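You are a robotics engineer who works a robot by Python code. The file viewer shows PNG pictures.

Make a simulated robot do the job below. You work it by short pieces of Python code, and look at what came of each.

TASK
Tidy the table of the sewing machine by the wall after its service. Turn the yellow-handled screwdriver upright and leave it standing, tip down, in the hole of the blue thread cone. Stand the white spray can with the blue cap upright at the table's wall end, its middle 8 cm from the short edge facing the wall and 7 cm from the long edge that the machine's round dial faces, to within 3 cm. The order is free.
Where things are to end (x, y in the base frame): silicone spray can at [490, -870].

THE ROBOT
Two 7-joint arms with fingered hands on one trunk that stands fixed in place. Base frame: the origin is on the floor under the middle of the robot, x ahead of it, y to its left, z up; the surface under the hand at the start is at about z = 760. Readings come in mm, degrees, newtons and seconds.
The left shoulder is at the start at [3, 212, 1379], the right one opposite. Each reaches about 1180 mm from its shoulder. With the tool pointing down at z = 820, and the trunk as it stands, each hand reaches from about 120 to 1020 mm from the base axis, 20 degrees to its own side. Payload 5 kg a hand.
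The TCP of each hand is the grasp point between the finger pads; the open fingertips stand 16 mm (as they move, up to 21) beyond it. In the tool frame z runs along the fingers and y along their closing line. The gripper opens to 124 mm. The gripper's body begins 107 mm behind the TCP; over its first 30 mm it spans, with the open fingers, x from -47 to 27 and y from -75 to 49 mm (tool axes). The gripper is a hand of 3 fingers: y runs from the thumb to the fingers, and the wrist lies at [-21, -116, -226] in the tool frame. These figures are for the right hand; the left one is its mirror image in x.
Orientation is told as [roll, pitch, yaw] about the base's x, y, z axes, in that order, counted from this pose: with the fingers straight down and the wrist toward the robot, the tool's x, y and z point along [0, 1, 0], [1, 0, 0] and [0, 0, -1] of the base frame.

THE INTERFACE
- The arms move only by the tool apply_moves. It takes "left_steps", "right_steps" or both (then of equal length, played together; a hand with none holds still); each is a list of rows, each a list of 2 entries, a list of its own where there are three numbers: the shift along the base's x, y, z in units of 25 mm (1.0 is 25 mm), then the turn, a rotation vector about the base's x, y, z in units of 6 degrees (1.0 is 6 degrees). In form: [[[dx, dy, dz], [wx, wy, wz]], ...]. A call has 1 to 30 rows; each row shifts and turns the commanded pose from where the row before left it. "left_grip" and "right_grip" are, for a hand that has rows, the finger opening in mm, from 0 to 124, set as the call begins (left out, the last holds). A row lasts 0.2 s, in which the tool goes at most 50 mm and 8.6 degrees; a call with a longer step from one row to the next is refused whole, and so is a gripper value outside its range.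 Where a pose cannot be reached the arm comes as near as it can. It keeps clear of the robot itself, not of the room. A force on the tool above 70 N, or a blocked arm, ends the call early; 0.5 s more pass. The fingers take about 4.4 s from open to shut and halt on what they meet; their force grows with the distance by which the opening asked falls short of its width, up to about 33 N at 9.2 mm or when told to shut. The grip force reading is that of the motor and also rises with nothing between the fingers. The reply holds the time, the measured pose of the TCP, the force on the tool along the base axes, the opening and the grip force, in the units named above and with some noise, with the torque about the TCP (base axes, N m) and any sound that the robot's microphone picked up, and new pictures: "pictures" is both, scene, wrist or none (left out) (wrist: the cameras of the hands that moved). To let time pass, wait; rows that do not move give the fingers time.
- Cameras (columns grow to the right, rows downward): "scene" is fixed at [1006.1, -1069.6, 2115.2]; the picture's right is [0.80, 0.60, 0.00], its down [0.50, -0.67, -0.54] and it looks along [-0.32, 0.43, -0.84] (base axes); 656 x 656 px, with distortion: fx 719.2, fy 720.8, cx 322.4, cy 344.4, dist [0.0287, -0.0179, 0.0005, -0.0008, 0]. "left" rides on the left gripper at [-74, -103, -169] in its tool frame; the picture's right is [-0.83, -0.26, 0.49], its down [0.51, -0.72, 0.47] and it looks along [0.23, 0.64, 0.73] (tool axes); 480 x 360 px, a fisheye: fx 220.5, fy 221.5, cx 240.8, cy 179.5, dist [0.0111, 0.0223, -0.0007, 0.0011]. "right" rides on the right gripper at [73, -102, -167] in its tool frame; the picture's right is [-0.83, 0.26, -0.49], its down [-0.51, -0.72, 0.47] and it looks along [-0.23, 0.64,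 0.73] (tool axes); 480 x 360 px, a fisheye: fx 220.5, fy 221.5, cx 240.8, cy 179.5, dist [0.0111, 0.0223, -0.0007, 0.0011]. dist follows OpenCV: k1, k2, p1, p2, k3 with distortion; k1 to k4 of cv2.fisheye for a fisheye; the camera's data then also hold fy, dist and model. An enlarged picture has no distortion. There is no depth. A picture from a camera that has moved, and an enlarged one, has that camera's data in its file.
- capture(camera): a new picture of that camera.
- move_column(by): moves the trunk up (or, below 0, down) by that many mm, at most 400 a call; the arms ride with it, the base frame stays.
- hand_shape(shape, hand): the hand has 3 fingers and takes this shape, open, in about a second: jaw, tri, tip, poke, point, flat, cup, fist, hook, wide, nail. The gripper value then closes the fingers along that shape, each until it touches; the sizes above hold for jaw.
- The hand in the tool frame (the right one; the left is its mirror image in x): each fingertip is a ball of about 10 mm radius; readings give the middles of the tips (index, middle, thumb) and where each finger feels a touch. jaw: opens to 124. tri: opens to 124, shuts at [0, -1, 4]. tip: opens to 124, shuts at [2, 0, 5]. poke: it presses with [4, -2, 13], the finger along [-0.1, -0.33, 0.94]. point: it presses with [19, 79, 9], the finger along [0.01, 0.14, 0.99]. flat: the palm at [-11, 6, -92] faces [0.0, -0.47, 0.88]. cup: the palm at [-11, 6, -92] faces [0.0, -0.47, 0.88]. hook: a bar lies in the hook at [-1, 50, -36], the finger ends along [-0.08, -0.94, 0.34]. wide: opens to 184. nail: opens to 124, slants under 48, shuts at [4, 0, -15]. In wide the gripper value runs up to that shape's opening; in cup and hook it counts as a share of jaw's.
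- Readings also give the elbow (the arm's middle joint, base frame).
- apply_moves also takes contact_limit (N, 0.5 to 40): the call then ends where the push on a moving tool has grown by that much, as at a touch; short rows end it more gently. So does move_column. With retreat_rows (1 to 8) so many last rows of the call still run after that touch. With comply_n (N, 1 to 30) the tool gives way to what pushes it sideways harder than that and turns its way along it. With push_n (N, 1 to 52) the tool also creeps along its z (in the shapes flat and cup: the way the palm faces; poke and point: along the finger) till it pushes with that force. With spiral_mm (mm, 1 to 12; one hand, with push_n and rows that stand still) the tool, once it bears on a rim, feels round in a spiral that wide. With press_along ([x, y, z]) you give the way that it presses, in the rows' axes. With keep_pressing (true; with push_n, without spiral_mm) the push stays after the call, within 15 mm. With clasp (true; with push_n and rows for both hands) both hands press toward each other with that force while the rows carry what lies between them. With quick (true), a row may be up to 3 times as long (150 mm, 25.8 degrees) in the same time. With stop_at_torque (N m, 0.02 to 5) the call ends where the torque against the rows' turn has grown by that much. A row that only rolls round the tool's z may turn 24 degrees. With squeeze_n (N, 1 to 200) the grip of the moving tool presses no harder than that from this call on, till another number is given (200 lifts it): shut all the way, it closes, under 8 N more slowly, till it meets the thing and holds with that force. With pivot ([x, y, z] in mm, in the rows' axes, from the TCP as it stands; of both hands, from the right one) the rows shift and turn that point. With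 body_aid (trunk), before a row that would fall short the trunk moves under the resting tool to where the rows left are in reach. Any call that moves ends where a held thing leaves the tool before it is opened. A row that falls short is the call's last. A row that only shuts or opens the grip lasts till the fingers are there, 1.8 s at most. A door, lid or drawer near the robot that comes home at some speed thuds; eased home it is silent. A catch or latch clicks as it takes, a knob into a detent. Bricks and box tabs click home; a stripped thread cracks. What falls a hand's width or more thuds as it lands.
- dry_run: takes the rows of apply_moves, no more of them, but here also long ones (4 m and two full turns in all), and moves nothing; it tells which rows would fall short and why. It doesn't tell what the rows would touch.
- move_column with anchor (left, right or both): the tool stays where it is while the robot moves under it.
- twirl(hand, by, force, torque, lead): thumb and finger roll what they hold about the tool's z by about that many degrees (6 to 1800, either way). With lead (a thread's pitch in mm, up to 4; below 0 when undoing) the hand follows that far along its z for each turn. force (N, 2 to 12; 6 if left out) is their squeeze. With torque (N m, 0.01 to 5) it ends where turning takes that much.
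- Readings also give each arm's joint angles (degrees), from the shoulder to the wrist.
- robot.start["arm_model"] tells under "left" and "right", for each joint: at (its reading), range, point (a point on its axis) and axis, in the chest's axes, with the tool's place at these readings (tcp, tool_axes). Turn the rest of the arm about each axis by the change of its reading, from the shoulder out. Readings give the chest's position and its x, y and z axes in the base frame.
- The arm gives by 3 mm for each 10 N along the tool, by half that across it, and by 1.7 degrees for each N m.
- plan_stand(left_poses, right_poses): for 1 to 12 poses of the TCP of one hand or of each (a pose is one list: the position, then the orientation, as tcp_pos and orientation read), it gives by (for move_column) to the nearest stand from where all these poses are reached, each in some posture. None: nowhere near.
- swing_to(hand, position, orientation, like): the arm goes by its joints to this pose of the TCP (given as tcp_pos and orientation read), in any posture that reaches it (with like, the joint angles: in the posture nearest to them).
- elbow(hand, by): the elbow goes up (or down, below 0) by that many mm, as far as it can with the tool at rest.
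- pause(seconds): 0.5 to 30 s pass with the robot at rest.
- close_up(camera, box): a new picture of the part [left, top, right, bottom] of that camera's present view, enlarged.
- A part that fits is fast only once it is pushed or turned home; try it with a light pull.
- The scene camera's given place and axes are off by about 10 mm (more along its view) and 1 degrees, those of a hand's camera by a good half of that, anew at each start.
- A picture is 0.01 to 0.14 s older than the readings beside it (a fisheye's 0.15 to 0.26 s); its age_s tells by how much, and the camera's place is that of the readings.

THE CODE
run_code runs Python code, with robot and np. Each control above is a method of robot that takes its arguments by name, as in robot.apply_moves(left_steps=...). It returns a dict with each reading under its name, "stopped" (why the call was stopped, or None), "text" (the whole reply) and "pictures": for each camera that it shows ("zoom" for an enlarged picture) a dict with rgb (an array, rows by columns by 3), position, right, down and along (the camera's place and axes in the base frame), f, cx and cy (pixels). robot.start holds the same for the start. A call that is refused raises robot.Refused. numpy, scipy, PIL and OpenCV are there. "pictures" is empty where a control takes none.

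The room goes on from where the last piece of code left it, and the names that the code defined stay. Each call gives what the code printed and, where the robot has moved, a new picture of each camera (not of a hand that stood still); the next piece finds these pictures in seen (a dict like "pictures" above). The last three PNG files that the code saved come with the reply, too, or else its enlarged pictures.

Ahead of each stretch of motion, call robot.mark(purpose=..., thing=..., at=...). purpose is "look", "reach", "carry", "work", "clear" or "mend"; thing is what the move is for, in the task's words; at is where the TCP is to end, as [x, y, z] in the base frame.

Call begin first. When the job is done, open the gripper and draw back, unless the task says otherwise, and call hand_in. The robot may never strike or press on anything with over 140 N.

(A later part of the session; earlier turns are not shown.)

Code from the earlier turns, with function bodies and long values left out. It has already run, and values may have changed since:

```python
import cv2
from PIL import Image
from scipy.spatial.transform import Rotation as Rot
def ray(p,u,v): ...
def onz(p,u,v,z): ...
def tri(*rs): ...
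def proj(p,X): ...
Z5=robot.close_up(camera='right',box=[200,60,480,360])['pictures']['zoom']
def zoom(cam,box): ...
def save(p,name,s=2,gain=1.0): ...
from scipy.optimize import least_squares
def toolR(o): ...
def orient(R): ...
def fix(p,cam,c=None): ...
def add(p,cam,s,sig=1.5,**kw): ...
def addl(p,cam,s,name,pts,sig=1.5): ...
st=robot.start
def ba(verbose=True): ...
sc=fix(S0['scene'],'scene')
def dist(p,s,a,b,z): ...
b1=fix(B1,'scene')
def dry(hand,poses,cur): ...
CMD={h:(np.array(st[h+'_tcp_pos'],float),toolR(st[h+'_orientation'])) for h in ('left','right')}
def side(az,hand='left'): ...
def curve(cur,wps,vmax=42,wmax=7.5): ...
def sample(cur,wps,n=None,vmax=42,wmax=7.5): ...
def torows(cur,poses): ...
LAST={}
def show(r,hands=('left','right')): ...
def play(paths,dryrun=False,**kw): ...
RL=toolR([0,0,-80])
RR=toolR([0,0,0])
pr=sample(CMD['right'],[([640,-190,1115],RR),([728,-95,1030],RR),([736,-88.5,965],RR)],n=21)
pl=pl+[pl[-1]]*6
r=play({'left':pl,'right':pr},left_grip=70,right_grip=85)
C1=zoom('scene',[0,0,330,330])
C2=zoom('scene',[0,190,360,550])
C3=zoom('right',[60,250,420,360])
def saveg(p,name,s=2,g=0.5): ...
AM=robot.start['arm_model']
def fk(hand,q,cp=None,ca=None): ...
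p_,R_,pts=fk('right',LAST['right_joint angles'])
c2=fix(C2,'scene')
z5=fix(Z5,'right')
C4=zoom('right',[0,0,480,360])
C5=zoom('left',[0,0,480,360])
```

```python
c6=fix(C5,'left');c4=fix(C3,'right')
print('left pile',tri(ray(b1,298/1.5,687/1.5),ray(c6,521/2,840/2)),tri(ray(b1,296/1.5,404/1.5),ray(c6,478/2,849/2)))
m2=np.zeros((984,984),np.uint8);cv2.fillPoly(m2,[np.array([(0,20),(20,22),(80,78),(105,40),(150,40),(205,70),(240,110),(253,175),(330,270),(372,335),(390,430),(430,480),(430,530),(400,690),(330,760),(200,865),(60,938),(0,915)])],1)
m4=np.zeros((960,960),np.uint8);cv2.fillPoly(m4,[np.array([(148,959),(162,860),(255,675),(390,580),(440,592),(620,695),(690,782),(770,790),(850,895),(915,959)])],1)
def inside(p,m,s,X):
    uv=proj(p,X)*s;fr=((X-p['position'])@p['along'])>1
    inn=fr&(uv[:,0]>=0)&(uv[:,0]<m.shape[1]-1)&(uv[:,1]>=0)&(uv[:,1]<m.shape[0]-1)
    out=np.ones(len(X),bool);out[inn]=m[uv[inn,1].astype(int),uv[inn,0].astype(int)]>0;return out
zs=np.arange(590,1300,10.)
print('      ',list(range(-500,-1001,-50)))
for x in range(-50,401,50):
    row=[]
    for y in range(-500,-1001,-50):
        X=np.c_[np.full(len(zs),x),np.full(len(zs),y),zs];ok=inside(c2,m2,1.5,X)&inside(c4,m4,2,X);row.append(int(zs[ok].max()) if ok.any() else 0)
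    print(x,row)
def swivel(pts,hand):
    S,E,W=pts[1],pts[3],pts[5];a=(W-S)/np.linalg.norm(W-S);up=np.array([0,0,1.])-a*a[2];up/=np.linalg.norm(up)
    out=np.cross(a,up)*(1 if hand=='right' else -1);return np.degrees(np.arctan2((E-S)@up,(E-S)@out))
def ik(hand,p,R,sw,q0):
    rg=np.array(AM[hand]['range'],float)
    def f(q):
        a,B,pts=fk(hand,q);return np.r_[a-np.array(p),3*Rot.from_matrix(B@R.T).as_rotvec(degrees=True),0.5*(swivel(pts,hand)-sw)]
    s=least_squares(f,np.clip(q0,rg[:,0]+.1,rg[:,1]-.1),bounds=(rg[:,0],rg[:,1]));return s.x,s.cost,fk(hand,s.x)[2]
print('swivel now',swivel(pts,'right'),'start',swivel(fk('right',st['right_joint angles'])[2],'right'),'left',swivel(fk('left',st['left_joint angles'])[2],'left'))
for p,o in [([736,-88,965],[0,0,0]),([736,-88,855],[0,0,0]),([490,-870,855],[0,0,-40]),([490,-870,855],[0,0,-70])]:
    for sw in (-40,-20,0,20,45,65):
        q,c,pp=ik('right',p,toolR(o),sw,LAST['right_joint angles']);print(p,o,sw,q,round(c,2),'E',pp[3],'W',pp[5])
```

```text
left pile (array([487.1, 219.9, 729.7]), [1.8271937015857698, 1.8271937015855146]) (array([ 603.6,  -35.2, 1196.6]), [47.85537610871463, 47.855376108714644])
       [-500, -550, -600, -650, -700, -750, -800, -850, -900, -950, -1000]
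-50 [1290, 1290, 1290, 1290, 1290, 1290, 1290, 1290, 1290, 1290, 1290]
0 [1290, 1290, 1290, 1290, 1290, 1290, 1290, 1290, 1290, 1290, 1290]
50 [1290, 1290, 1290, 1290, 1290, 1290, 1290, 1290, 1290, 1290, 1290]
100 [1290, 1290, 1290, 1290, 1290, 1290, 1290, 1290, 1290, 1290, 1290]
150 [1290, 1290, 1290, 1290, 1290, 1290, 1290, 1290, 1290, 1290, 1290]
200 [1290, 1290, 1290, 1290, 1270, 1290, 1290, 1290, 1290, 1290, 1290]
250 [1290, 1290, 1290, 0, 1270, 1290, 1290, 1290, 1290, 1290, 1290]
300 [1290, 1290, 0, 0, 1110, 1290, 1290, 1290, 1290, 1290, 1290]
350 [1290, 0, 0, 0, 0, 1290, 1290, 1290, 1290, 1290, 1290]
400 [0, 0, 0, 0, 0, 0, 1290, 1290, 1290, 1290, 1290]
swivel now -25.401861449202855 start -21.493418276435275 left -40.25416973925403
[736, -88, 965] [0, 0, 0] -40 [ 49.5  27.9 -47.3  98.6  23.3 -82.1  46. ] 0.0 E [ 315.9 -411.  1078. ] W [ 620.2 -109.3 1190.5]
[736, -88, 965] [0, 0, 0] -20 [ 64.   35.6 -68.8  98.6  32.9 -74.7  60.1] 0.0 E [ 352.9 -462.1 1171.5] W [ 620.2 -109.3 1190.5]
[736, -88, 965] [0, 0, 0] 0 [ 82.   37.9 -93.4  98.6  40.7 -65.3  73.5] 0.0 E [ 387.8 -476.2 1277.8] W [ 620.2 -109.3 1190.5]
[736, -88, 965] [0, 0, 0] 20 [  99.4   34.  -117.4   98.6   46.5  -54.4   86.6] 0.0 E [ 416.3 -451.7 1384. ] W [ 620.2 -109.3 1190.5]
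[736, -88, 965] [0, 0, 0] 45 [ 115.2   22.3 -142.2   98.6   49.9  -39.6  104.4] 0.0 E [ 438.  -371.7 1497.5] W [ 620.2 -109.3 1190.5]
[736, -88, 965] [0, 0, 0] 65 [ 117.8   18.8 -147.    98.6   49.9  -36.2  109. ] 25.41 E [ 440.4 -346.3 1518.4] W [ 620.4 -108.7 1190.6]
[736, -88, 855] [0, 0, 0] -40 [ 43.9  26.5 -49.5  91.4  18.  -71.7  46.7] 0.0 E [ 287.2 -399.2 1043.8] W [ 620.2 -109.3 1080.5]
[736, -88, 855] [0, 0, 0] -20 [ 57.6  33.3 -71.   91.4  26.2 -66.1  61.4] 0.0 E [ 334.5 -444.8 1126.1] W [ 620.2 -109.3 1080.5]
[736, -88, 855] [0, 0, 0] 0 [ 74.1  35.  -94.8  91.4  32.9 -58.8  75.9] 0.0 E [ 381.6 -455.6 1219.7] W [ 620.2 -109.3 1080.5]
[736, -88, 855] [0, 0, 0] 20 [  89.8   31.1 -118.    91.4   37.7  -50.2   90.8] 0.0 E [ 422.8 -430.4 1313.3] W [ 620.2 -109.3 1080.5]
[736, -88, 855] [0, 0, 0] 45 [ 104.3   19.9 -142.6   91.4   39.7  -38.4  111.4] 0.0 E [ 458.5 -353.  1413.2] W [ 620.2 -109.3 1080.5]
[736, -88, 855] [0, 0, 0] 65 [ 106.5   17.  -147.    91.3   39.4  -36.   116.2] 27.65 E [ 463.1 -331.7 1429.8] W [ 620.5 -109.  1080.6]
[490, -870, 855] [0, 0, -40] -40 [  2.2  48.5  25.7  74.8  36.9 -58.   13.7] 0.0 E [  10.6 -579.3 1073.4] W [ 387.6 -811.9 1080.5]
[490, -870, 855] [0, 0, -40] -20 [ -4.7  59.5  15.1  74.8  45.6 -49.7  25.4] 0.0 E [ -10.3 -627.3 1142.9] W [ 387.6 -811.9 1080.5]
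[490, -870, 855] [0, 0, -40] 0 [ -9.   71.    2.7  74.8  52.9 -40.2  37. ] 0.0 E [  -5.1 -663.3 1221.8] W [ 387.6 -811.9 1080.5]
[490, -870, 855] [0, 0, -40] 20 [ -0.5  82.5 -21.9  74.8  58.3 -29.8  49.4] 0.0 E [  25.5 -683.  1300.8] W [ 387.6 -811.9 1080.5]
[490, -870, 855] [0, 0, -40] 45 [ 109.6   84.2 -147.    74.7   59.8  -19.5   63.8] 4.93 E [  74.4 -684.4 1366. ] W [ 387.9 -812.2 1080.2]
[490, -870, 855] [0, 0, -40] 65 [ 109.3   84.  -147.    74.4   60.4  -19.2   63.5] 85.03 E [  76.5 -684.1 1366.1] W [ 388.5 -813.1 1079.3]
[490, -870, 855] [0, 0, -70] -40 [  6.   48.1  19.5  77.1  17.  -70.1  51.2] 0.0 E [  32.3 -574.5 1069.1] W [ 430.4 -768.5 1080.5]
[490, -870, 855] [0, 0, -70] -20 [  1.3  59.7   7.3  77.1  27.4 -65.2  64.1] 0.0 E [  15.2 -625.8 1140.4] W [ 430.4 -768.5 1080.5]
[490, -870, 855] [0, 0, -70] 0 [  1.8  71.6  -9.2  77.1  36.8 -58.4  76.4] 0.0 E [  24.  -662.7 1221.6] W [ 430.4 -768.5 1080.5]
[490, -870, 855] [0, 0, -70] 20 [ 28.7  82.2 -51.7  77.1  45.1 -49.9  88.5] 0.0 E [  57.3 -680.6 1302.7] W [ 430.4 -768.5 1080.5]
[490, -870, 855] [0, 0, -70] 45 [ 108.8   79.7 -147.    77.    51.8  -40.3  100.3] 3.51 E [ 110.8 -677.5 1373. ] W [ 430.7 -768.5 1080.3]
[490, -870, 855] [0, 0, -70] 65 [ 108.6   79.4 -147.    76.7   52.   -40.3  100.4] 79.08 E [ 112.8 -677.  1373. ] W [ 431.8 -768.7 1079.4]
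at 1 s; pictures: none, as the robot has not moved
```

```python
def inside2(p,m,s,X,side):
    uv=proj(p,X)*s;fr=((X-p['position'])@p['along'])>1
    inn=fr&(uv[:,0]>=0)&(uv[:,0]<m.shape[1]-1)&(uv[:,1]>=0)&(uv[:,1]<m.shape[0]-1)
    out=((uv[:,0]<0)&(uv[:,1]>0)) if side=='l' else ((uv[:,1]>=m.shape[0]-1)|~fr)
    out[inn]=m[uv[inn,1].astype(int),uv[inn,0].astype(int)]>0;return out
print('      ',list(range(-500,-1001,-50)))
for x in range(-50,401,50):
    row=[]
    for y in range(-500,-1001,-50):
        X=np.c_[np.full(len(zs),x),np.full(len(zs),y),zs];ok=inside2(c2,m2,1.5,X,'l')&inside2(c4,m4,2,X,'b');row.append(int(zs[ok].max()) if ok.any() else 0)
    print(x,row)
BOX={'pile':([-260,-1060,580],[270,-530,1165]),'mach':([600,-730,760],[780,-215,1010]),'ctl':([670,-575,1000],[730,-435,1085]),'bar':([690,-910,1220],[712,-540,1275]),'pole':([680,-920,760],[720,-880,1310]),'disc':([590,-910,955],[830,-735,1025])}
def bd(X,b):
    d=np.maximum(np.array(b[0])-X,X-np.array(b[1]));return np.linalg.norm(np.maximum(d,0),axis=1)+np.minimum(d.max(1),0)
def spheres(hand,q):
    p,R,pts=fk(hand,q);S,E,F,W=pts[1],pts[3],pts[4],pts[5];sx=1 if hand=='right' else -1
    X=[S+(E-S)*a for a in (.4,.6,.8,1)]+[(E+F)/2,F,F+(W-F)*.3,F+(W-F)*.55,F+(W-F)*.8,W]+[p+R@np.array([sx*a,b,c]) for a,b,c in [(-20,-80,-180),(73,-102,-167),(-15,-30,-130),(-10,20,-90),(0,55,-30),(0,-50,-50)]]
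    return np.array(X),np.array([58,58,58,58,55,55,80,85,55,48,40,22,40,40,30,25])
def clear(hand,q):
    X,r=spheres(hand,q);return {k:int((bd(X,b)-r).min()) for k,b in BOX.items()}
q0=np.array(LAST['right_joint angles']);print(clear('right',q0))
def simswing(hand,qa,qb,ss=(0,.05,.1,.2,.3,.4,.5,.6,.7,.8,.9,1)):
    for s in ss:
        q=qa+(qb-qa)*s;p,R,pts=fk(hand,q);print(s,p,orient(R),'E',pts[3],clear(hand,q))
for sw in (-15,-10,-5,0):
    q,c,pp=ik('right',*CMD['right'],sw,q0);print(sw,q,round(c,1),pp[3])
qb,c,_=ik('right',[736,-88,1000],RR,20,q0);print(qb,c);simswing('right',q0,qb)
qb,c,_=ik('right',[600,-300,1130],RR,10,qb);print(qb,c);simswing('right',q0,qb)
```

```text
[-500, -550, -600, -650, -700, -750, -800, -850, -900, -950, -1000]
-50 [0, 930, 1030, 1030, 1150, 1190, 1230, 1270, 1290, 1290, 1290]
0 [0, 750, 1050, 1090, 1180, 1220, 1260, 1290, 1290, 1290, 1290]
50 [0, 0, 1040, 1130, 1170, 1250, 1290, 1290, 1290, 1290, 1290]
100 [0, 0, 880, 1160, 1190, 1280, 1290, 1290, 1290, 1290, 1290]
150 [0, 0, 0, 1150, 1240, 1290, 1290, 1290, 1290, 1290, 1290]
200 [0, 0, 0, 990, 1270, 1290, 1290, 1290, 1290, 1290, 1290]
250 [0, 0, 0, 0, 1270, 1290, 1290, 1290, 1290, 1290, 1290]
300 [0, 0, 0, 0, 1110, 1290, 1290, 1290, 1290, 1290, 1290]
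350 [0, 0, 0, 0, 0, 0, 0, 0, 0, 0, 0]
400 [0, 0, 0, 0, 0, 0, 0, 0, 0, 0, 0]
{'pile': 1, 'mach': 178, 'ctl': 158, 'bar': 137, 'pole': 346, 'disc': 246}
-15 [-38.   73.5  55.6 124.5  72.4 -69.9  21.8] 0.0 [ -59.  -677.6 1289.6]
-10 [-52.1  75.6  66.5 124.5  73.9 -65.6  23.2] 0.0 [ -65.  -682.  1322.7]
-5 [-66.   76.7  77.9 124.5  75.1 -62.   24.3] 0.1 [ -68.4 -684.  1350.2]
0 [-66.   76.7  77.9 124.5  75.  -62.   24.3] 4.3 [ -68.3 -684.1 1350.2]
[-66.  147.   47.  103.3  49.1 -41.4  95.7] 321.33049605745737
0 [ 468.7 -534.4 1173.6] [ 0. -0.  0.] E [ -40.  -662.2 1224.2] {'pile': 1, 'mach': 178, 'ctl': 158, 'bar': 137, 'pole': 346, 'disc': 246}
0.05 [ 481.7 -540.5 1179.5] [-1.3  0.2 -2.4] E [ -32.2 -672.2 1254.4] {'pile': 31, 'mach': 179, 'ctl': 152, 'bar': 123, 'pole': 335, 'disc': 242}
0.1 [ 496.2 -544.1 1185.1] [-2.6  0.2 -4.4] E [ -21.8 -679.9 1284.2] {'pile': 61, 'mach': 180, 'ctl': 145, 'bar': 108, 'pole': 327, 'disc': 239}
0.2 [ 529.5 -542.9 1194.3] [-5.  -0.4 -7.7] E [   7.1 -688.5 1341.2] {'pile': 118, 'mach': 185, 'ctl': 133, 'bar': 75, 'pole': 315, 'disc': 243}
0.3 [ 567.1 -529.9 1199. ] [-6.8 -1.7 -9.6] E [  45.4 -688.  1392.7] {'pile': 164, 'mach': 190, 'ctl': 123, 'bar': 39, 'pole': 319, 'disc': 256}
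0.4 [ 607.1 -504.2 1197.3] [ -7.8  -3.  -10.3] E [  91.5 -678.2 1436.7] {'pile': 185, 'mach': 189, 'ctl': 115, 'bar': 12, 'pole': 339, 'disc': 274}
0.5 [ 646.9 -465.6 1187.5] [-8.  -4.3 -9.9] E [ 143.6 -659.5 1471.4] {'pile': 205, 'mach': 181, 'ctl': 106, 'bar': 39, 'pole': 375, 'disc': 299}
0.6 [ 683.4 -414.1 1168.7] [-7.3 -5.1 -8.6] E [ 199.2 -632.1 1495.5] {'pile': 222, 'mach': 163, 'ctl': 89, 'bar': 85, 'pole': 398, 'disc': 333}
0.7 [ 713.1 -350.4 1140.5] [-5.8 -5.4 -6.5] E [ 255.8 -596.6 1508.3] {'pile': 239, 'mach': 135, 'ctl': 96, 'bar': 147, 'pole': 411, 'disc': 380}
0.8 [ 732.5 -275.8 1103.6] [-3.2 -4.8 -4. ] E [ 310.7 -553.6 1509.8] {'pile': 256, 'mach': 98, 'ctl': 144, 'bar': 180, 'pole': 436, 'disc': 431}
0.9 [ 738.2 -191.8 1059.6] [ 0.2 -3.5 -1. ] E [ 361.4 -504.1 1500.4] {'pile': 263, 'mach': 56, 'ctl': 202, 'bar': 200, 'pole': 464, 'disc': 448}
1 [ 727.4 -100.7 1010.9] [ 4.5 -1.3  2.2] E [ 405.5 -448.9 1481.1] {'pile': 269, 'mach': 88, 'ctl': 232, 'bar': 223, 'pole': 480, 'disc': 471}
[-63.3 110.6  63.4 124.1  57.8 -60.1  65. ] 4.051744175497702e-26
0 [ 468.7 -534.4 1173.6] [ 0. -0.  0.] E [ -40.  -662.2 1224.2] {'pile': 1, 'mach': 178, 'ctl': 158, 'bar': 137, 'pole': 346, 'disc': 246}
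0.05 [ 472.4 -536.6 1177.6] [-0.9  0.2 -1.3] E [ -38.7 -668.  1241.8] {'pile': 18, 'mach': 180, 'ctl': 157, 'bar': 133, 'pole': 343, 'disc': 246}
0.1 [ 477.  -537.3 1181.5] [-1.8  0.2 -2.5] E [ -35.9 -673.2 1259.2] {'pile': 36, 'mach': 182, 'ctl': 156, 'bar': 128, 'pole': 341, 'disc': 246}
0.2 [ 488.5 -534.4 1188.3] [-3.4  0.2 -4.3] E [ -26.3 -681.3 1293. ] {'pile': 69, 'mach': 185, 'ctl': 153, 'bar': 116, 'pole': 339, 'disc': 250}
0.3 [ 502.7 -525.5 1193. ] [-4.7 -0.1 -5.4] E [ -11.4 -686.8 1324.7] {'pile': 101, 'mach': 187, 'ctl': 147, 'bar': 102, 'pole': 342, 'disc': 258}
0.4 [ 518.9 -510.5 1195. ] [-5.6 -0.5 -5.9] E [   8.3 -689.4 1353.6] {'pile': 130, 'mach': 186, 'ctl': 140, 'bar': 89, 'pole': 351, 'disc': 269}
0.5 [ 536.2 -489.4 1193.6] [-6.1 -0.9 -5.9] E [  32.4 -689.2 1378.9] {'pile': 155, 'mach': 184, 'ctl': 130, 'bar': 80, 'pole': 367, 'disc': 284}
0.6 [ 553.5 -462.3 1188.4] [-6.  -1.1 -5.4] E [  60.3 -686.1 1400. ] {'pile': 162, 'mach': 179, 'ctl': 117, 'bar': 81, 'pole': 389, 'disc': 303}
0.7 [ 569.7 -429.5 1179.2] [-5.4 -1.2 -4.5] E [  91.2 -680.3 1416.3] {'pile': 166, 'mach': 170, 'ctl': 103, 'bar': 97, 'pole': 417, 'disc': 326}
0.8 [ 583.6 -391.2 1166.1] [-4.2 -1.1 -3.2] E [ 124.3 -671.8 1427.5] {'pile': 168, 'mach': 157, 'ctl': 94, 'bar': 128, 'pole': 428, 'disc': 353}
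0.9 [ 594.  -347.8 1149.5] [-2.4 -0.7 -1.7] E [ 158.8 -660.5 1433.2] {'pile': 168, 'mach': 140, 'ctl': 100, 'bar': 160, 'pole': 431, 'disc': 386}
1 [ 600. -300. 1130.] [ 0.  0. -0.] E [ 193.9 -646.7 1433.4] {'pile': 168, 'mach': 119, 'ctl': 125, 'bar': 200, 'pole': 434, 'disc': 419}
at 1 s; pictures: none, as the robot has not moved
```

```python
qB=np.array([99.4,34,-117.4,98.6,46.5,-54.4,86.6])
def minclear(hand,qa,qb,s0=0.):
    cs=[clear(hand,qa+(qb-qa)*s) for s in np.linspace(s0,1,30)];return {k:min(c[k] for c in cs) for k in BOX}
for sw0 in (-25.4,-15,-10,-6):
    qa=ik('right',*CMD['right'],sw0,q0)[0]
    for p,o,sw in [([736,-88,1000],0,20),([736,-88,1100],0,0),([640,-190,1115],0,0),([600,-300,1130],0,0),([560,-400,1150],0,0),([540,-450,1160],0,0),([600,-300,1130],30,0),([660,-170,1115],45,0),([736,-92,1050],60,0)]:
        qb,c,pp=ik('right',p,toolR([0,0,o]),sw,qB);print(sw0,p,o,sw,qb,round(c,1),minclear('right',qa,qb,0.05))
```

```text
-25.4 [736, -88, 1000] 0 20 [ 102.4   34.7 -117.   100.3   49.6  -55.6   85.1] 0.0 {'pile': -94, 'mach': 17, 'ctl': 33, 'bar': 115, 'pole': 349, 'disc': 239}
-25.4 [736, -88, 1100] 0 0 [ 92.3  39.7 -91.  103.1  51.5 -72.1  70. ] 0.0 {'pile': -85, 'mach': 57, 'ctl': 31, 'bar': 107, 'pole': 347, 'disc': 239}
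-25.4 [640, -190, 1115] 0 0 [ 92.2  56.5 -90.  119.9  51.8 -72.8  69.3] 0.0 {'pile': -41, 'mach': 103, 'ctl': 71, 'bar': 120, 'pole': 354, 'disc': 249}
-25.4 [600, -300, 1130] 0 0 [ 91.9  71.2 -88.  124.1  56.2 -67.7  59.5] 0.0 {'pile': -11, 'mach': 119, 'ctl': 91, 'bar': 117, 'pole': 356, 'disc': 254}
-25.4 [560, -400, 1150] 0 0 [ 93.7  84.1 -87.6 124.9  63.3 -62.7  47.3] 0.0 {'pile': 0, 'mach': 139, 'ctl': 85, 'bar': 115, 'pole': 358, 'disc': 259}
-25.4 [540, -450, 1160] 0 0 [ 154.2   89.9 -147.   124.    67.7  -60.5   40. ] 0.0 {'pile': 0, 'mach': 150, 'ctl': 99, 'bar': 102, 'pole': 364, 'disc': 268}
-25.4 [600, -300, 1130] 30 0 [ 91.2  73.7 -87.  118.1  76.9 -53.2  18.1] 0.0 {'pile': -8, 'mach': 119, 'ctl': 100, 'bar': 118, 'pole': 357, 'disc': 257}
-25.4 [660, -170, 1115] 45 0 [ 92.2  56.9 -89.3 108.7  81.5 -51.3   8.7] 0.0 {'pile': -40, 'mach': 116, 'ctl': 80, 'bar': 120, 'pole': 355, 'disc': 252}
-25.4 [736, -92, 1050] 60 0 [ 88.1  42.2 -90.1  89.8  93.4 -48.2 -16.2] 0.0 {'pile': -82, 'mach': 53, 'ctl': 46, 'bar': 112, 'pole': 350, 'disc': 243}
-15 [736, -88, 1000] 0 20 [ 102.4   34.7 -117.   100.3   49.6  -55.6   85.1] 0.0 {'pile': -96, 'mach': -27, 'ctl': 35, 'bar': 133, 'pole': 340, 'disc': 216}
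-15 [736, -88, 1100] 0 0 [ 92.3  39.7 -91.  103.1  51.5 -72.1  70. ] 0.0 {'pile': -85, 'mach': 19, 'ctl': 23, 'bar': 120, 'pole': 338, 'disc': 215}
-15 [640, -190, 1115] 0 0 [ 92.2  56.5 -90.  119.9  51.8 -72.8  69.3] 0.0 {'pile': -29, 'mach': 75, 'ctl': 57, 'bar': 127, 'pole': 349, 'disc': 240}
-15 [600, -300, 1130] 0 0 [ 91.9  71.2 -88.  124.1  56.2 -67.7  59.5] 0.0 {'pile': 18, 'mach': 110, 'ctl': 77, 'bar': 124, 'pole': 352, 'disc': 247}
-15 [560, -400, 1150] 0 0 [ 93.7  84.1 -87.6 124.9  63.3 -62.7  47.3] 0.0 {'pile': 49, 'mach': 139, 'ctl': 85, 'bar': 120, 'pole': 355, 'disc': 253}
-15 [540, -450, 1160] 0 0 [ 154.2   89.9 -147.   124.    67.7  -60.5   40. ] 0.0 {'pile': 51, 'mach': 150, 'ctl': 99, 'bar': 103, 'pole': 360, 'disc': 259}
-15 [600, -300, 1130] 30 0 [ 91.2  73.7 -87.  118.1  76.9 -53.2  18.1] 0.0 {'pile': 25, 'mach': 119, 'ctl': 88, 'bar': 124, 'pole': 354, 'disc': 251}
-15 [660, -170, 1115] 45 0 [ 92.2  56.9 -89.3 108.7  81.5 -51.3   8.7] 0.0 {'pile': -28, 'mach': 89, 'ctl': 64, 'bar': 122, 'pole': 349, 'disc': 244}
-15 [736, -92, 1050] 60 0 [ 88.1  42.2 -90.1  89.8  93.4 -48.2 -16.2] 0.0 {'pile': -82, 'mach': 20, 'ctl': 36, 'bar': 121, 'pole': 342, 'disc': 227}
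-10 [736, -88, 1000] 0 20 [ 102.4   34.7 -117.   100.3   49.6  -55.6   85.1] 0.0 {'pile': -103, 'mach': -49, 'ctl': 40, 'bar': 140, 'pole': 331, 'disc': 196}
-10 [736, -88, 1100] 0 0 [ 92.3  39.7 -91.  103.1  51.5 -72.1  70. ] 0.0 {'pile': -91, 'mach': -1, 'ctl': 25, 'bar': 135, 'pole': 328, 'disc': 195}
-10 [640, -190, 1115] 0 0 [ 92.2  56.5 -90.  119.9  51.8 -72.8  69.3] 0.0 {'pile': -29, 'mach': 59, 'ctl': 55, 'bar': 133, 'pole': 345, 'disc': 232}
-10 [600, -300, 1130] 0 0 [ 91.9  71.2 -88.  124.1  56.2 -67.7  59.5] 0.0 {'pile': 25, 'mach': 98, 'ctl': 71, 'bar': 129, 'pole': 350, 'disc': 244}
-10 [560, -400, 1150] 0 0 [ 93.7  84.1 -87.6 124.9  63.3 -62.7  47.3] 0.0 {'pile': 65, 'mach': 133, 'ctl': 85, 'bar': 123, 'pole': 353, 'disc': 250}
-10 [540, -450, 1160] 0 0 [ 154.2   89.9 -147.   124.    67.7  -60.5   40. ] 0.0 {'pile': 69, 'mach': 145, 'ctl': 99, 'bar': 104, 'pole': 358, 'disc': 255}
-10 [600, -300, 1130] 30 0 [ 91.2  73.7 -87.  118.1  76.9 -53.2  18.1] 0.0 {'pile': 34, 'mach': 111, 'ctl': 82, 'bar': 127, 'pole': 351, 'disc': 247}
-10 [660, -170, 1115] 45 0 [ 92.2  56.9 -89.3 108.7  81.5 -51.3   8.7] 0.0 {'pile': -28, 'mach': 76, 'ctl': 57, 'bar': 125, 'pole': 346, 'disc': 238}
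-10 [736, -92, 1050] 60 0 [ 88.1  42.2 -90.1  89.8  93.4 -48.2 -16.2] 0.0 {'pile': -87, 'mach': 2, 'ctl': 31, 'bar': 129, 'pole': 333, 'disc': 209}
-6 [736, -88, 1000] 0 20 [ 102.4   34.7 -117.   100.3   49.6  -55.6   85.1] 0.0 {'pile': -111, 'mach': -69, 'ctl': 46, 'bar': 144, 'pole': 322, 'disc': 176}
-6 [736, -88, 1100] 0 0 [ 92.3  39.7 -91.  103.1  51.5 -72.1  70. ] 0.0 {'pile': -98, 'mach': -19, 'ctl': 26, 'bar': 143, 'pole': 318, 'disc': 176}
-6 [640, -190, 1115] 0 0 [ 92.2  56.5 -90.  119.9  51.8 -72.8  69.3] 0.0 {'pile': -33, 'mach': 47, 'ctl': 56, 'bar': 140, 'pole': 342, 'disc': 221}
-6 [600, -300, 1130] 0 0 [ 91.9  71.2 -88.  124.1  56.2 -67.7  59.5] 0.0 {'pile': 26, 'mach': 89, 'ctl': 68, 'bar': 134, 'pole': 348, 'disc': 240}
-6 [560, -400, 1150] 0 0 [ 93.7  84.1 -87.6 124.9  63.3 -62.7  47.3] 0.0 {'pile': 73, 'mach': 125, 'ctl': 85, 'bar': 126, 'pole': 352, 'disc': 247}
-6 [540, -450, 1160] 0 0 [ 154.2   89.9 -147.   124.    67.7  -60.5   40. ] 0.0 {'pile': 79, 'mach': 137, 'ctl': 98, 'bar': 104, 'pole': 356, 'disc': 251}
-6 [600, -300, 1130] 30 0 [ 91.2  73.7 -87.  118.1  76.9 -53.2  18.1] 0.0 {'pile': 36, 'mach': 103, 'ctl': 78, 'bar': 131, 'pole': 349, 'disc': 244}
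-6 [660, -170, 1115] 45 0 [ 92.2  56.9 -89.3 108.7  81.5 -51.3   8.7] 0.0 {'pile': -31, 'mach': 64, 'ctl': 54, 'bar': 129, 'pole': 343, 'disc': 228}
-6 [736, -92, 1050] 60 0 [ 88.1  42.2 -90.1  89.8  93.4 -48.2 -16.2] 0.0 {'pile': -93, 'mach': -13, 'ctl': 30, 'bar': 133, 'pole': 322, 'disc': 190}
at 1 s; pictures: none, as the robot has not moved
```

```python
for p in ([490,-510,1170],[510,-490,1170],[520,-470,1170],[540,-440,1165],[560,-400,1160]):
  for q1 in (20,40,60,80):
    def f(q):
        a,B,pts=fk('right',q);return np.r_[a-np.array(p),3*Rot.from_matrix(B@RR.T).as_rotvec(degrees=True),q[0]-q1]
    s=least_squares(f,[q1,85,-q1,124,65,-62,45]);qb=s.x;pts=fk('right',qb)[2]
    print(p,qb,round(s.cost,1),'E',pts[3],[clear('right',q0+(qb-q0)*t)['pile'] for t in (.05,.1,.2,.4,.7,1)],minclear('right',qb,qB))
```

```text
[490, -510, 1170] [ 20.  116.1 -29.3 124.7  79.6 -32.1  39. ] 0.0 E [ -13.  -647.7 1576.7] [15, 30, 63, 134, 169, 154] {'pile': 5, 'mach': -85, 'ctl': 22, 'bar': 119, 'pole': 335, 'disc': 202}
[490, -510, 1170] [ 40.  105.7 -40.4 124.7  77.1 -45.1  34.6] 0.0 E [ -34.5 -677.2 1484.7] [10, 21, 46, 102, 158, 154] {'pile': 40, 'mach': -50, 'ctl': 17, 'bar': 110, 'pole': 355, 'disc': 241}
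[490, -510, 1170] [ 60.  101.5 -56.  124.7  75.5 -51.7  32.5] 0.0 E [ -39.3 -685.1 1435.6] [8, 17, 38, 90, 157, 154] {'pile': 70, 'mach': -28, 'ctl': 15, 'bar': 102, 'pole': 358, 'disc': 255}
[490, -510, 1170] [ 80.   99.7 -73.2 124.7  74.4 -55.9  31.1] 0.0 E [ -40.2 -687.7 1403.4] [6, 14, 34, 87, 158, 148] {'pile': 98, 'mach': -14, 'ctl': 20, 'bar': 96, 'pole': 358, 'disc': 258}
[510, -490, 1170] [ 20.  109.  -23.8 124.2  76.2 -40.5  40.6] 0.0 E [   0.7 -667.3 1526.1] [13, 25, 53, 113, 161, 176] {'pile': 14, 'mach': -70, 'ctl': 14, 'bar': 104, 'pole': 350, 'disc': 227}
[510, -490, 1170] [ 40.  100.3 -37.1 124.2  74.  -50.9  36.8] 0.0 E [  -9.8 -684.9 1449.6] [9, 17, 38, 85, 150, 163] {'pile': 47, 'mach': -41, 'ctl': 13, 'bar': 101, 'pole': 367, 'disc': 262}
[510, -490, 1170] [ 60.   97.3 -54.2 124.2  73.  -55.2  35.1] 0.0 E [ -11.3 -688.6 1415.9] [6, 14, 31, 77, 146, 152] {'pile': 77, 'mach': -22, 'ctl': 21, 'bar': 100, 'pole': 368, 'disc': 271}
[510, -490, 1170] [ 80.   96.1 -72.5 124.2  72.3 -57.9  34.2] 0.0 E [ -11.3 -689.7 1395.3] [5, 11, 29, 76, 146, 145] {'pile': 103, 'mach': -8, 'ctl': 29, 'bar': 97, 'pole': 368, 'disc': 272}
[520, -470, 1170] [ 20.  103.  -19.5 124.8  73.1 -47.8  41.9] 0.0 E [  12.3 -679.1 1481.6] [11, 21, 44, 95, 153, 174] {'pile': 21, 'mach': -56, 'ctl': 14, 'bar': 103, 'pole': 370, 'disc': 253}
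[520, -470, 1170] [ 40.   96.4 -34.7 124.8  71.5 -55.3  38.8] 0.0 E [   8.3 -688.1 1423.8] [7, 15, 32, 73, 139, 155] {'pile': 51, 'mach': -28, 'ctl': 20, 'bar': 104, 'pole': 383, 'disc': 282}
[520, -470, 1170] [ 60.   94.4 -53.  124.8  70.9 -58.   37.7] 0.0 E [   8.1 -689.6 1402.4] [5, 11, 27, 68, 134, 148] {'pile': 81, 'mach': -13, 'ctl': 32, 'bar': 105, 'pole': 383, 'disc': 287}
[520, -470, 1170] [ 80.   93.7 -72.  124.8  70.5 -59.6  37. ] 0.0 E [   8.3 -690.  1389.8] [4, 9, 25, 68, 136, 144] {'pile': 106, 'mach': -3, 'ctl': 40, 'bar': 104, 'pole': 383, 'disc': 287}
[540, -440, 1165] [ 20.   86.   -9.7 124.7  66.4 -65.5  39.4] 0.0 E [  45.3 -687.2 1350.3] [5, 9, 19, 42, 83, 126] {'pile': 8, 'mach': -18, 'ctl': 31, 'bar': 109, 'pole': 397, 'disc': 302}
[540, -440, 1165] [ 40.   88.6 -31.3 124.7  67.1 -62.9  40.7] 0.0 E [  44.2 -688.2 1371.6] [4, 9, 20, 48, 99, 136] {'pile': 45, 'mach': -12, 'ctl': 40, 'bar': 110, 'pole': 396, 'disc': 309}
[540, -440, 1165] [ 60.   89.1 -51.7 124.7  67.3 -62.3  41. ] 0.0 E [  44.  -688.3 1376.5] [3, 7, 19, 51, 108, 139] {'pile': 80, 'mach': -2, 'ctl': 49, 'bar': 110, 'pole': 397, 'disc': 310}
[540, -440, 1165] [ 80.   89.2 -71.9 124.7  67.4 -61.9  41.1] 0.0 E [  43.9 -688.3 1379.3] [3, 6, 18, 54, 117, 140] {'pile': 110, 'mach': 3, 'ctl': 55, 'bar': 110, 'pole': 396, 'disc': 310}
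[560, -400, 1160] [ 25.2  57.2  -0.  125.2  52.9 -91.6  29.1] 16.3 E [ 118.8 -612.4 1145.9] [-5, -11, -23, -45, -68, -77] {'pile': -80, 'mach': 83, 'ctl': 89, 'bar': 130, 'pole': 426, 'disc': 329}
[560, -400, 1160] [ 40.   78.3 -27.2 124.9  61.6 -72.8  41.8] 0.0 E [  90.9 -675.5 1303.1] [1, 1, 4, 16, 45, 80] {'pile': 27, 'mach': 17, 'ctl': 72, 'bar': 130, 'pole': 412, 'disc': 324}
[560, -400, 1160] [ 60.   82.5 -50.2 124.9  63.2 -67.7  44.6] 0.0 E [  87.7 -681.1 1345. ] [1, 3, 8, 30, 76, 121] {'pile': 76, 'mach': 13, 'ctl': 74, 'bar': 130, 'pole': 407, 'disc': 336}
[560, -400, 1160] [ 80.   83.8 -71.7 124.9  63.9 -65.1  46. ] 0.0 E [  86.8 -682.3 1366.6] [1, 2, 9, 37, 95, 131] {'pile': 116, 'mach': 14, 'ctl': 76, 'bar': 130, 'pole': 404, 'disc': 343}
at 1 s; pictures: none, as the robot has not moved
```

```python
def upd(r,hands=('left','right'),setcmd=False):
    LAST.update(r);print(r['text'])
    for h in hands: print(h,'swivel',round(swivel(fk(h,r[h+'_joint angles'])[2],h),1))
robot.mark(purpose='mend',thing='right elbow up, off the black cloth pile',at=[469,-535,1172])
r=robot.elbow(hand='right',by=95);upd(r)
q0=np.array(r['right_joint angles'])
for p,sw in [([560,-400,1160],0),([580,-350,1150],0),([580,-350,1150],-4),([600,-300,1140],0),([600,-300,1200],-5),([600,-300,1200],0)]:
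    qb,c,pp=ik('right',p,RR,sw,qB);print(p,sw,qb,round(c,1),pp[3],minclear('right',q0,qb))
```

```text
t: 3.2
left_tcp_pos: [796.1, -40.9, 1141.9]
left_orientation: [0.0, 0.0, 0.1]
left_force: [-0.1, -0.7, 0.2]
left_moment: [0.0, 0.02, 0.01]
left_width: 123.6
left_grip_force: 0.1
left_shape: jaw
left_fingertips: [[-8.7, 71.0, 4.2], [16.2, 71.0, 5.3], [0.1, -72.4, 2.0]]
left_joint angles: [69.7, 13.8, -51.2, 87.1, 28.5, -93.6, 48.2]
left_elbow: [434.1, 299.5, 1183.9]
right_tcp_pos: [468.6, -537.0, 1172.9]
right_orientation: [0.0, 0.0, 0.1]
right_force: [0.5, 0.1, 0.3]
right_moment: [-0.01, 0.02, 0.01]
right_width: 123.9
right_grip_force: 0.0
right_shape: jaw
right_fingertips: [[8.6, 70.3, 3.8], [-16.1, 72.2, 4.7], [-0.1, -71.8, 1.8]]
right_joint angles: [-48.2, 75.1, 63.9, 124.6, 73.7, -67.0, 22.9]
right_elbow: [-63.4, -683.3, 1316.7]
trunk travel left (down, up): [-564.0, 0.0]
chest position: [-17.8, 0.9, 1381.8]
chest axes: [[0.9931, 0.0, -0.117], [0.0, 1.0, 0.0], [0.117, 0.0, 0.9931]]
stops so far: 1
left swivel -40.3
right swivel -11.5
[560, -400, 1160] 0 [100.3  84.1 -92.9 125.   64.5 -63.2  47.1] 0.0 [  86.7 -683.  1382.9] {'pile': 60, 'mach': 140, 'ctl': 93, 'bar': 122, 'pole': 346, 'disc': 246}
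[580, -350, 1150] 0 [ 95.6  77.8 -89.3 125.1  60.6 -65.7  53.6] 0.0 [ 137.9 -670.9 1377.2] {'pile': 45, 'mach': 125, 'ctl': 87, 'bar': 124, 'pole': 346, 'disc': 246}
[580, -350, 1150] -4 [ 79.9  77.3 -71.8 125.1  59.7 -68.9  51.6] 0.0 [ 138.  -669.9 1350. ] {'pile': 44, 'mach': 125, 'ctl': 84, 'bar': 124, 'pole': 346, 'disc': 246}
[600, -300, 1140] 0 [ 94.1  71.2 -88.9 124.2  57.3 -68.2  59.3] 0.0 [ 189.7 -652.2 1371.5] {'pile': 23, 'mach': 107, 'ctl': 76, 'bar': 127, 'pole': 346, 'disc': 246}
[600, -300, 1200] -5 [ 92.4  70.8 -78.7 123.9  62.8 -74.7  55.6] 0.0 [ 193.  -650.8 1372. ] {'pile': 24, 'mach': 132, 'ctl': 91, 'bar': 124, 'pole': 346, 'disc': 246}
[600, -300, 1200] 0 [105.3  71.  -93.6 123.9  64.2 -70.6  57.7] 0.0 [ 189.6 -651.6 1405.6] {'pile': 25, 'mach': 132, 'ctl': 92, 'bar': 125, 'pole': 346, 'disc': 246}
at 3 s; pictures: scene
```

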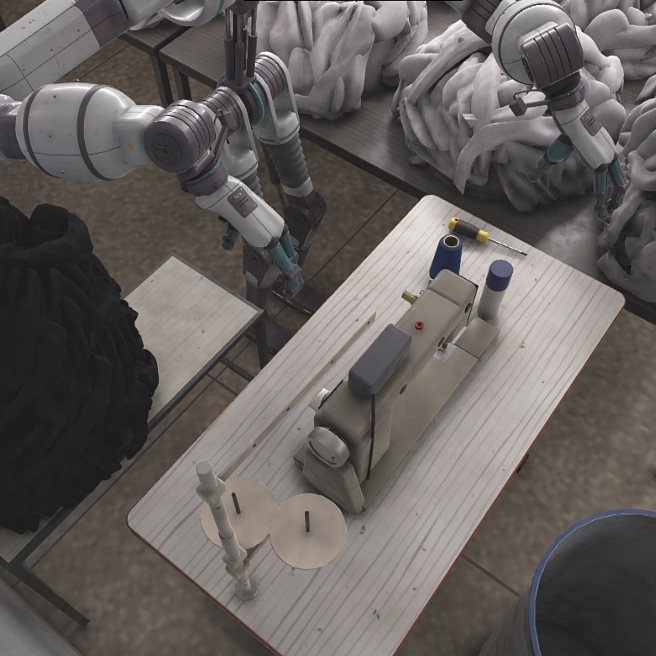

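```python
def swing(hand,p,R,like):
    r=robot.swing_to(hand=hand,position=[float(v) for v in p],orientation=[float(v) for v in orient(R)],like=[float(v) for v in like]);upd(r)
    CMD[hand]=(np.array(p,float),R) if r['stopped'] is None else (np.array(r[hand+'_tcp_pos'],float),toolR(r[hand+'_orientation']))
    return r
qb,c,pp=ik('right',[570,-375,1155],RR,0,qB);print(qb,c,minclear('right',q0,qb))
robot.mark(purpose='reach',thing='white spray can',at=[736,-88,965])
r=swing('right',[570,-375,1155],RR,qb)
```

```text
[ 97.1  81.  -90.3 125.1  62.4 -64.4  50.5] 1.2126895660167128e-24 {'pile': 53, 'mach': 133, 'ctl': 92, 'bar': 123, 'pole': 346, 'disc': 246}
t: 11.8
left_tcp_pos: [797.5, -41.9, 1141.6]
left_orientation: [0.0, 0.1, 0.1]
left_force: [-0.2, -0.7, -0.2]
left_moment: [-0.01, 0.0, 0.06]
left_width: 123.6
left_grip_force: 0.0
left_shape: jaw
left_fingertips: [[-8.7, 71.0, 4.2], [15.7, 71.7, 4.8], [0.1, -72.4, 2.0]]
left_joint angles: [69.7, 13.8, -51.2, 87.0, 28.5, -93.6, 48.2]
left_elbow: [434.1, 299.5, 1183.9]
right_tcp_pos: [569.4, -373.9, 1156.2]
right_orientation: [0.1, 0.0, 0.2]
right_force: [-0.5, -0.2, -0.2]
right_moment: [-0.04, -0.01, -0.04]
right_width: 123.9
right_grip_force: 0.0
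right_shape: jaw
right_fingertips: [[8.6, 70.3, 3.8], [-16.1, 72.2, 4.7], [-0.1, -71.8, 1.8]]
right_joint angles: [91.8, 81.0, -84.3, 125.3, 62.6, -65.3, 49.9]
right_elbow: [112.1, -678.1, 1373.1]
trunk travel left (down, up): [-564.0, 0.0]
chest position: [-17.6, 0.9, 1381.9]
chest axes: [[0.9931, 0.0, -0.117], [0.0, 1.0, 0.0], [0.117, 0.0, 0.9931]]
stops so far: 1
left swivel -40.3
right swivel -1.1
at 12 s; pictures: scene, right
```

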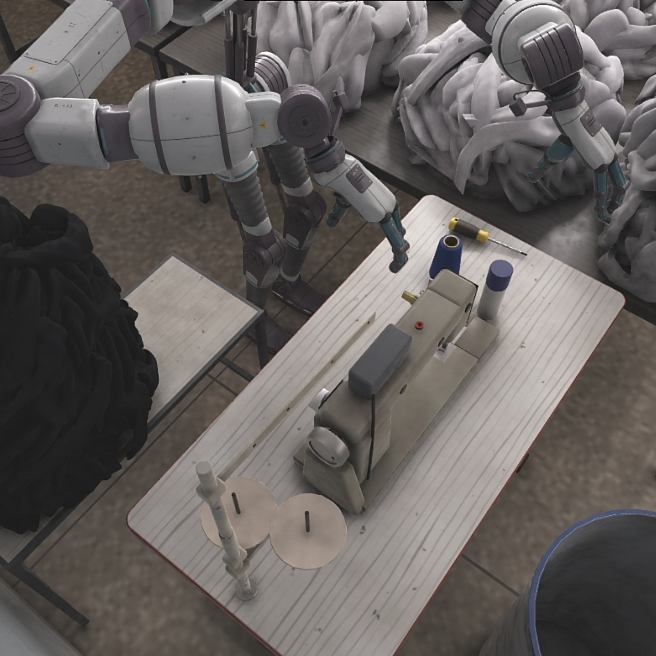

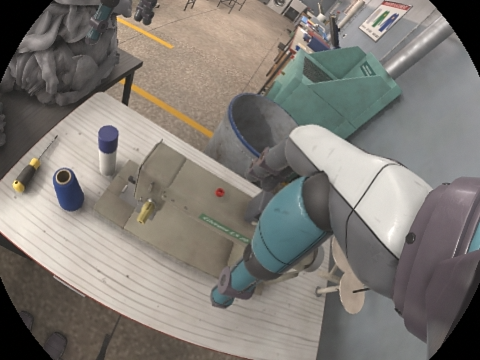

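```python
S1=dict(seen)
D1=zoom('right',[0,110,170,230]);D2=zoom('scene',[230,0,480,200]);D3=zoom('right',[0,0,480,360])
save(D1,'d1.png',2);saveg(D2,'d2.png',1.5,0.7);saveg(D3,'d3.png',2,0.5)
for uv in [(320,118),(365,95),(395,65),(420,42),(428,15),(415,0),(370,20)]: print(uv,[onz(sc,*uv,z) for z in (660,800,950,1100)])
ql=np.array(LAST['left_joint angles'])
for p,R in [([640,85,1020],toolR([0,0,-50])),([570,90,860],RL),([572,79,778],RL),([601,-67,1080],side(-60)),([601,-67,930],side(-60)),([601,-67,930],side(-85))]:
    for sw in (-70,-40,-10):
        q,c,pp=ik('left',p,R,sw,ql);print(p,sw,q,round(c,1),'E',pp[3],'W',pp[5])
```

```text
(320, 118) [array([-38.3, 288.9, 660. ]), array([ 62. , 157.4, 800. ]), array([169.5,  16.6, 950. ]), array([ 277. , -124.2, 1100. ])]
(365, 95) [array([  8.4, 454.9, 660. ]), array([104.3, 307.5, 800. ]), array([207. , 149.6, 950. ]), array([ 309.6,   -8.3, 1100. ])]
(395, 65) [array([  1. , 629.1, 660. ]), array([ 97.5, 465. , 800. ]), array([201. , 289.2, 950. ]), array([ 304.4,  113.4, 1100. ])]
(420, 42) [array([  0.2, 774.7, 660. ]), array([ 96.8, 596.6, 800. ]), array([200.3, 405.8, 950. ]), array([ 303.8,  215.1, 1100. ])]
(428, 15) [array([-57.8, 912.3, 660. ]), array([ 44.4, 721. , 800. ]), array([153.9, 516.1, 950. ]), array([ 263.3,  311.2, 1100. ])]
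(415, 0) [array([-139.1,  956.5,  660. ]), array([-29.1, 761. , 800. ]), array([ 88.7, 551.5, 950. ]), array([ 206.6,  342. , 1100. ])]
(370, 20) [array([-196.7,  771.6,  660. ]), array([-81.2, 593.8, 800. ]), array([ 42.6, 403.3, 950. ]), array([ 166.4,  212.9, 1100. ])]
[640, 85, 1020] -70 [ 34.6  14.4 -15.1 108.7  40.9 -95.9 -19.1] 0.0 E [250.6 322.2 984.1] W [ 582.   187.4 1245.5]
[640, 85, 1020] -40 [ 46.2  35.2 -39.  108.7  56.4 -76.9  -2.6] 0.0 E [ 280.6  470.2 1085.8] W [ 582.   187.4 1245.5]
[640, 85, 1020] -10 [ 72.6  48.1 -75.8 108.7  67.5 -54.6  10.3] 0.0 E [ 321.   545.5 1246.6] W [ 582.   187.4 1245.5]
[570, 90, 860] -70 [ 23.2  14.6 -14.2 101.2  51.5 -93.2 -54.6] 0.0 E [167.9 324.7 943.5] W [ 570.9  207.8 1085.5]
[570, 90, 860] -40 [ 34.1  34.5 -39.1 101.2  68.2 -72.4 -42.6] 0.0 E [ 214.3  464.9 1031. ] W [ 570.9  207.7 1085.5]
[570, 90, 860] -10 [ 58.8  46.7 -75.7 101.2  83.1 -49.2 -35.8] 0.0 E [ 286.4  536.9 1169.2] W [ 570.9  207.7 1085.5]
[572, 79, 778] -70 [ 21.   13.5 -16.1  93.4  49.6 -85.3 -60.5] 0.0 E [151.3 314.3 935.1] W [ 572.9  196.8 1003.5]
[572, 79, 778] -40 [ 32.   31.8 -42.1  93.4  66.5 -66.2 -48.3] 0.0 E [ 205.4  444.1 1011.8] W [ 572.9  196.8 1003.5]
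[572, 79, 778] -10 [ 54.7  42.4 -77.6  93.4  82.2 -44.4 -40.9] 0.0 E [ 287.2  509.6 1133.1] W [ 572.9  196.7 1003.5]
[601, -67, 1080] -70 [  9.9  16.5 -32.4 120.2 -20.5 -28.1 124.1] 0.0 E [ 58.  330.5 917.9] W [ 388.    70.4 1058.7]
[601, -67, 1080] -40 [ 29.4  34.4 -57.8 120.2 -40.6 -42.5 164.5] 0.0 E [ 178.8  457.5 1006.8] W [ 388.    70.4 1058.7]
[601, -67, 1080] -10 [ 38.9  38.3 -68.6 120.7 -40.9 -48.7 172. ] 54.8 E [ 224.5  482.9 1051.4] W [ 388.1   71.3 1063.5]
[601, -67, 930] -70 [  6.1  16.2 -34.3 103.7 -61.5 -14.  164.1] 0.0 E [ 26.8 327.  914.4] W [388.   70.4 908.7]
[601, -67, 930] -40 [ 13.1  24.3 -45.3 104.8 -61.  -24.  172. ] 47.8 E [ 77.1 386.5 938.8] W [388.3  71.8 917.3]
[601, -67, 930] -10 [ 17.5  28.  -51.1 106.  -56.8 -28.9 172. ] 256.7 E [105.8 412.8 956.1] W [388.9  73.3 926.4]
[601, -67, 930] -70 [ 14.3  22.8 -34.1  96.  -59.   14.3 172. ] 34.9 E [ 90.8 379.6 938.7] W [465.8 146.6 901.5]
[601, -67, 930] -40 [ 22.8  31.6 -48.8  97.    1.3   6.5 121.4] 0.0 E [141.6 440.5 981.1] W [466.  147.6 908.7]
[601, -67, 930] -10 [ 47.2  40.3 -84.3  97.   84.5  25.1  56. ] 0.0 E [ 256.6  495.  1086.9] W [466.  147.6 908.6]
at 12 s; pictures: d1.png, d2.png, d3.png
```

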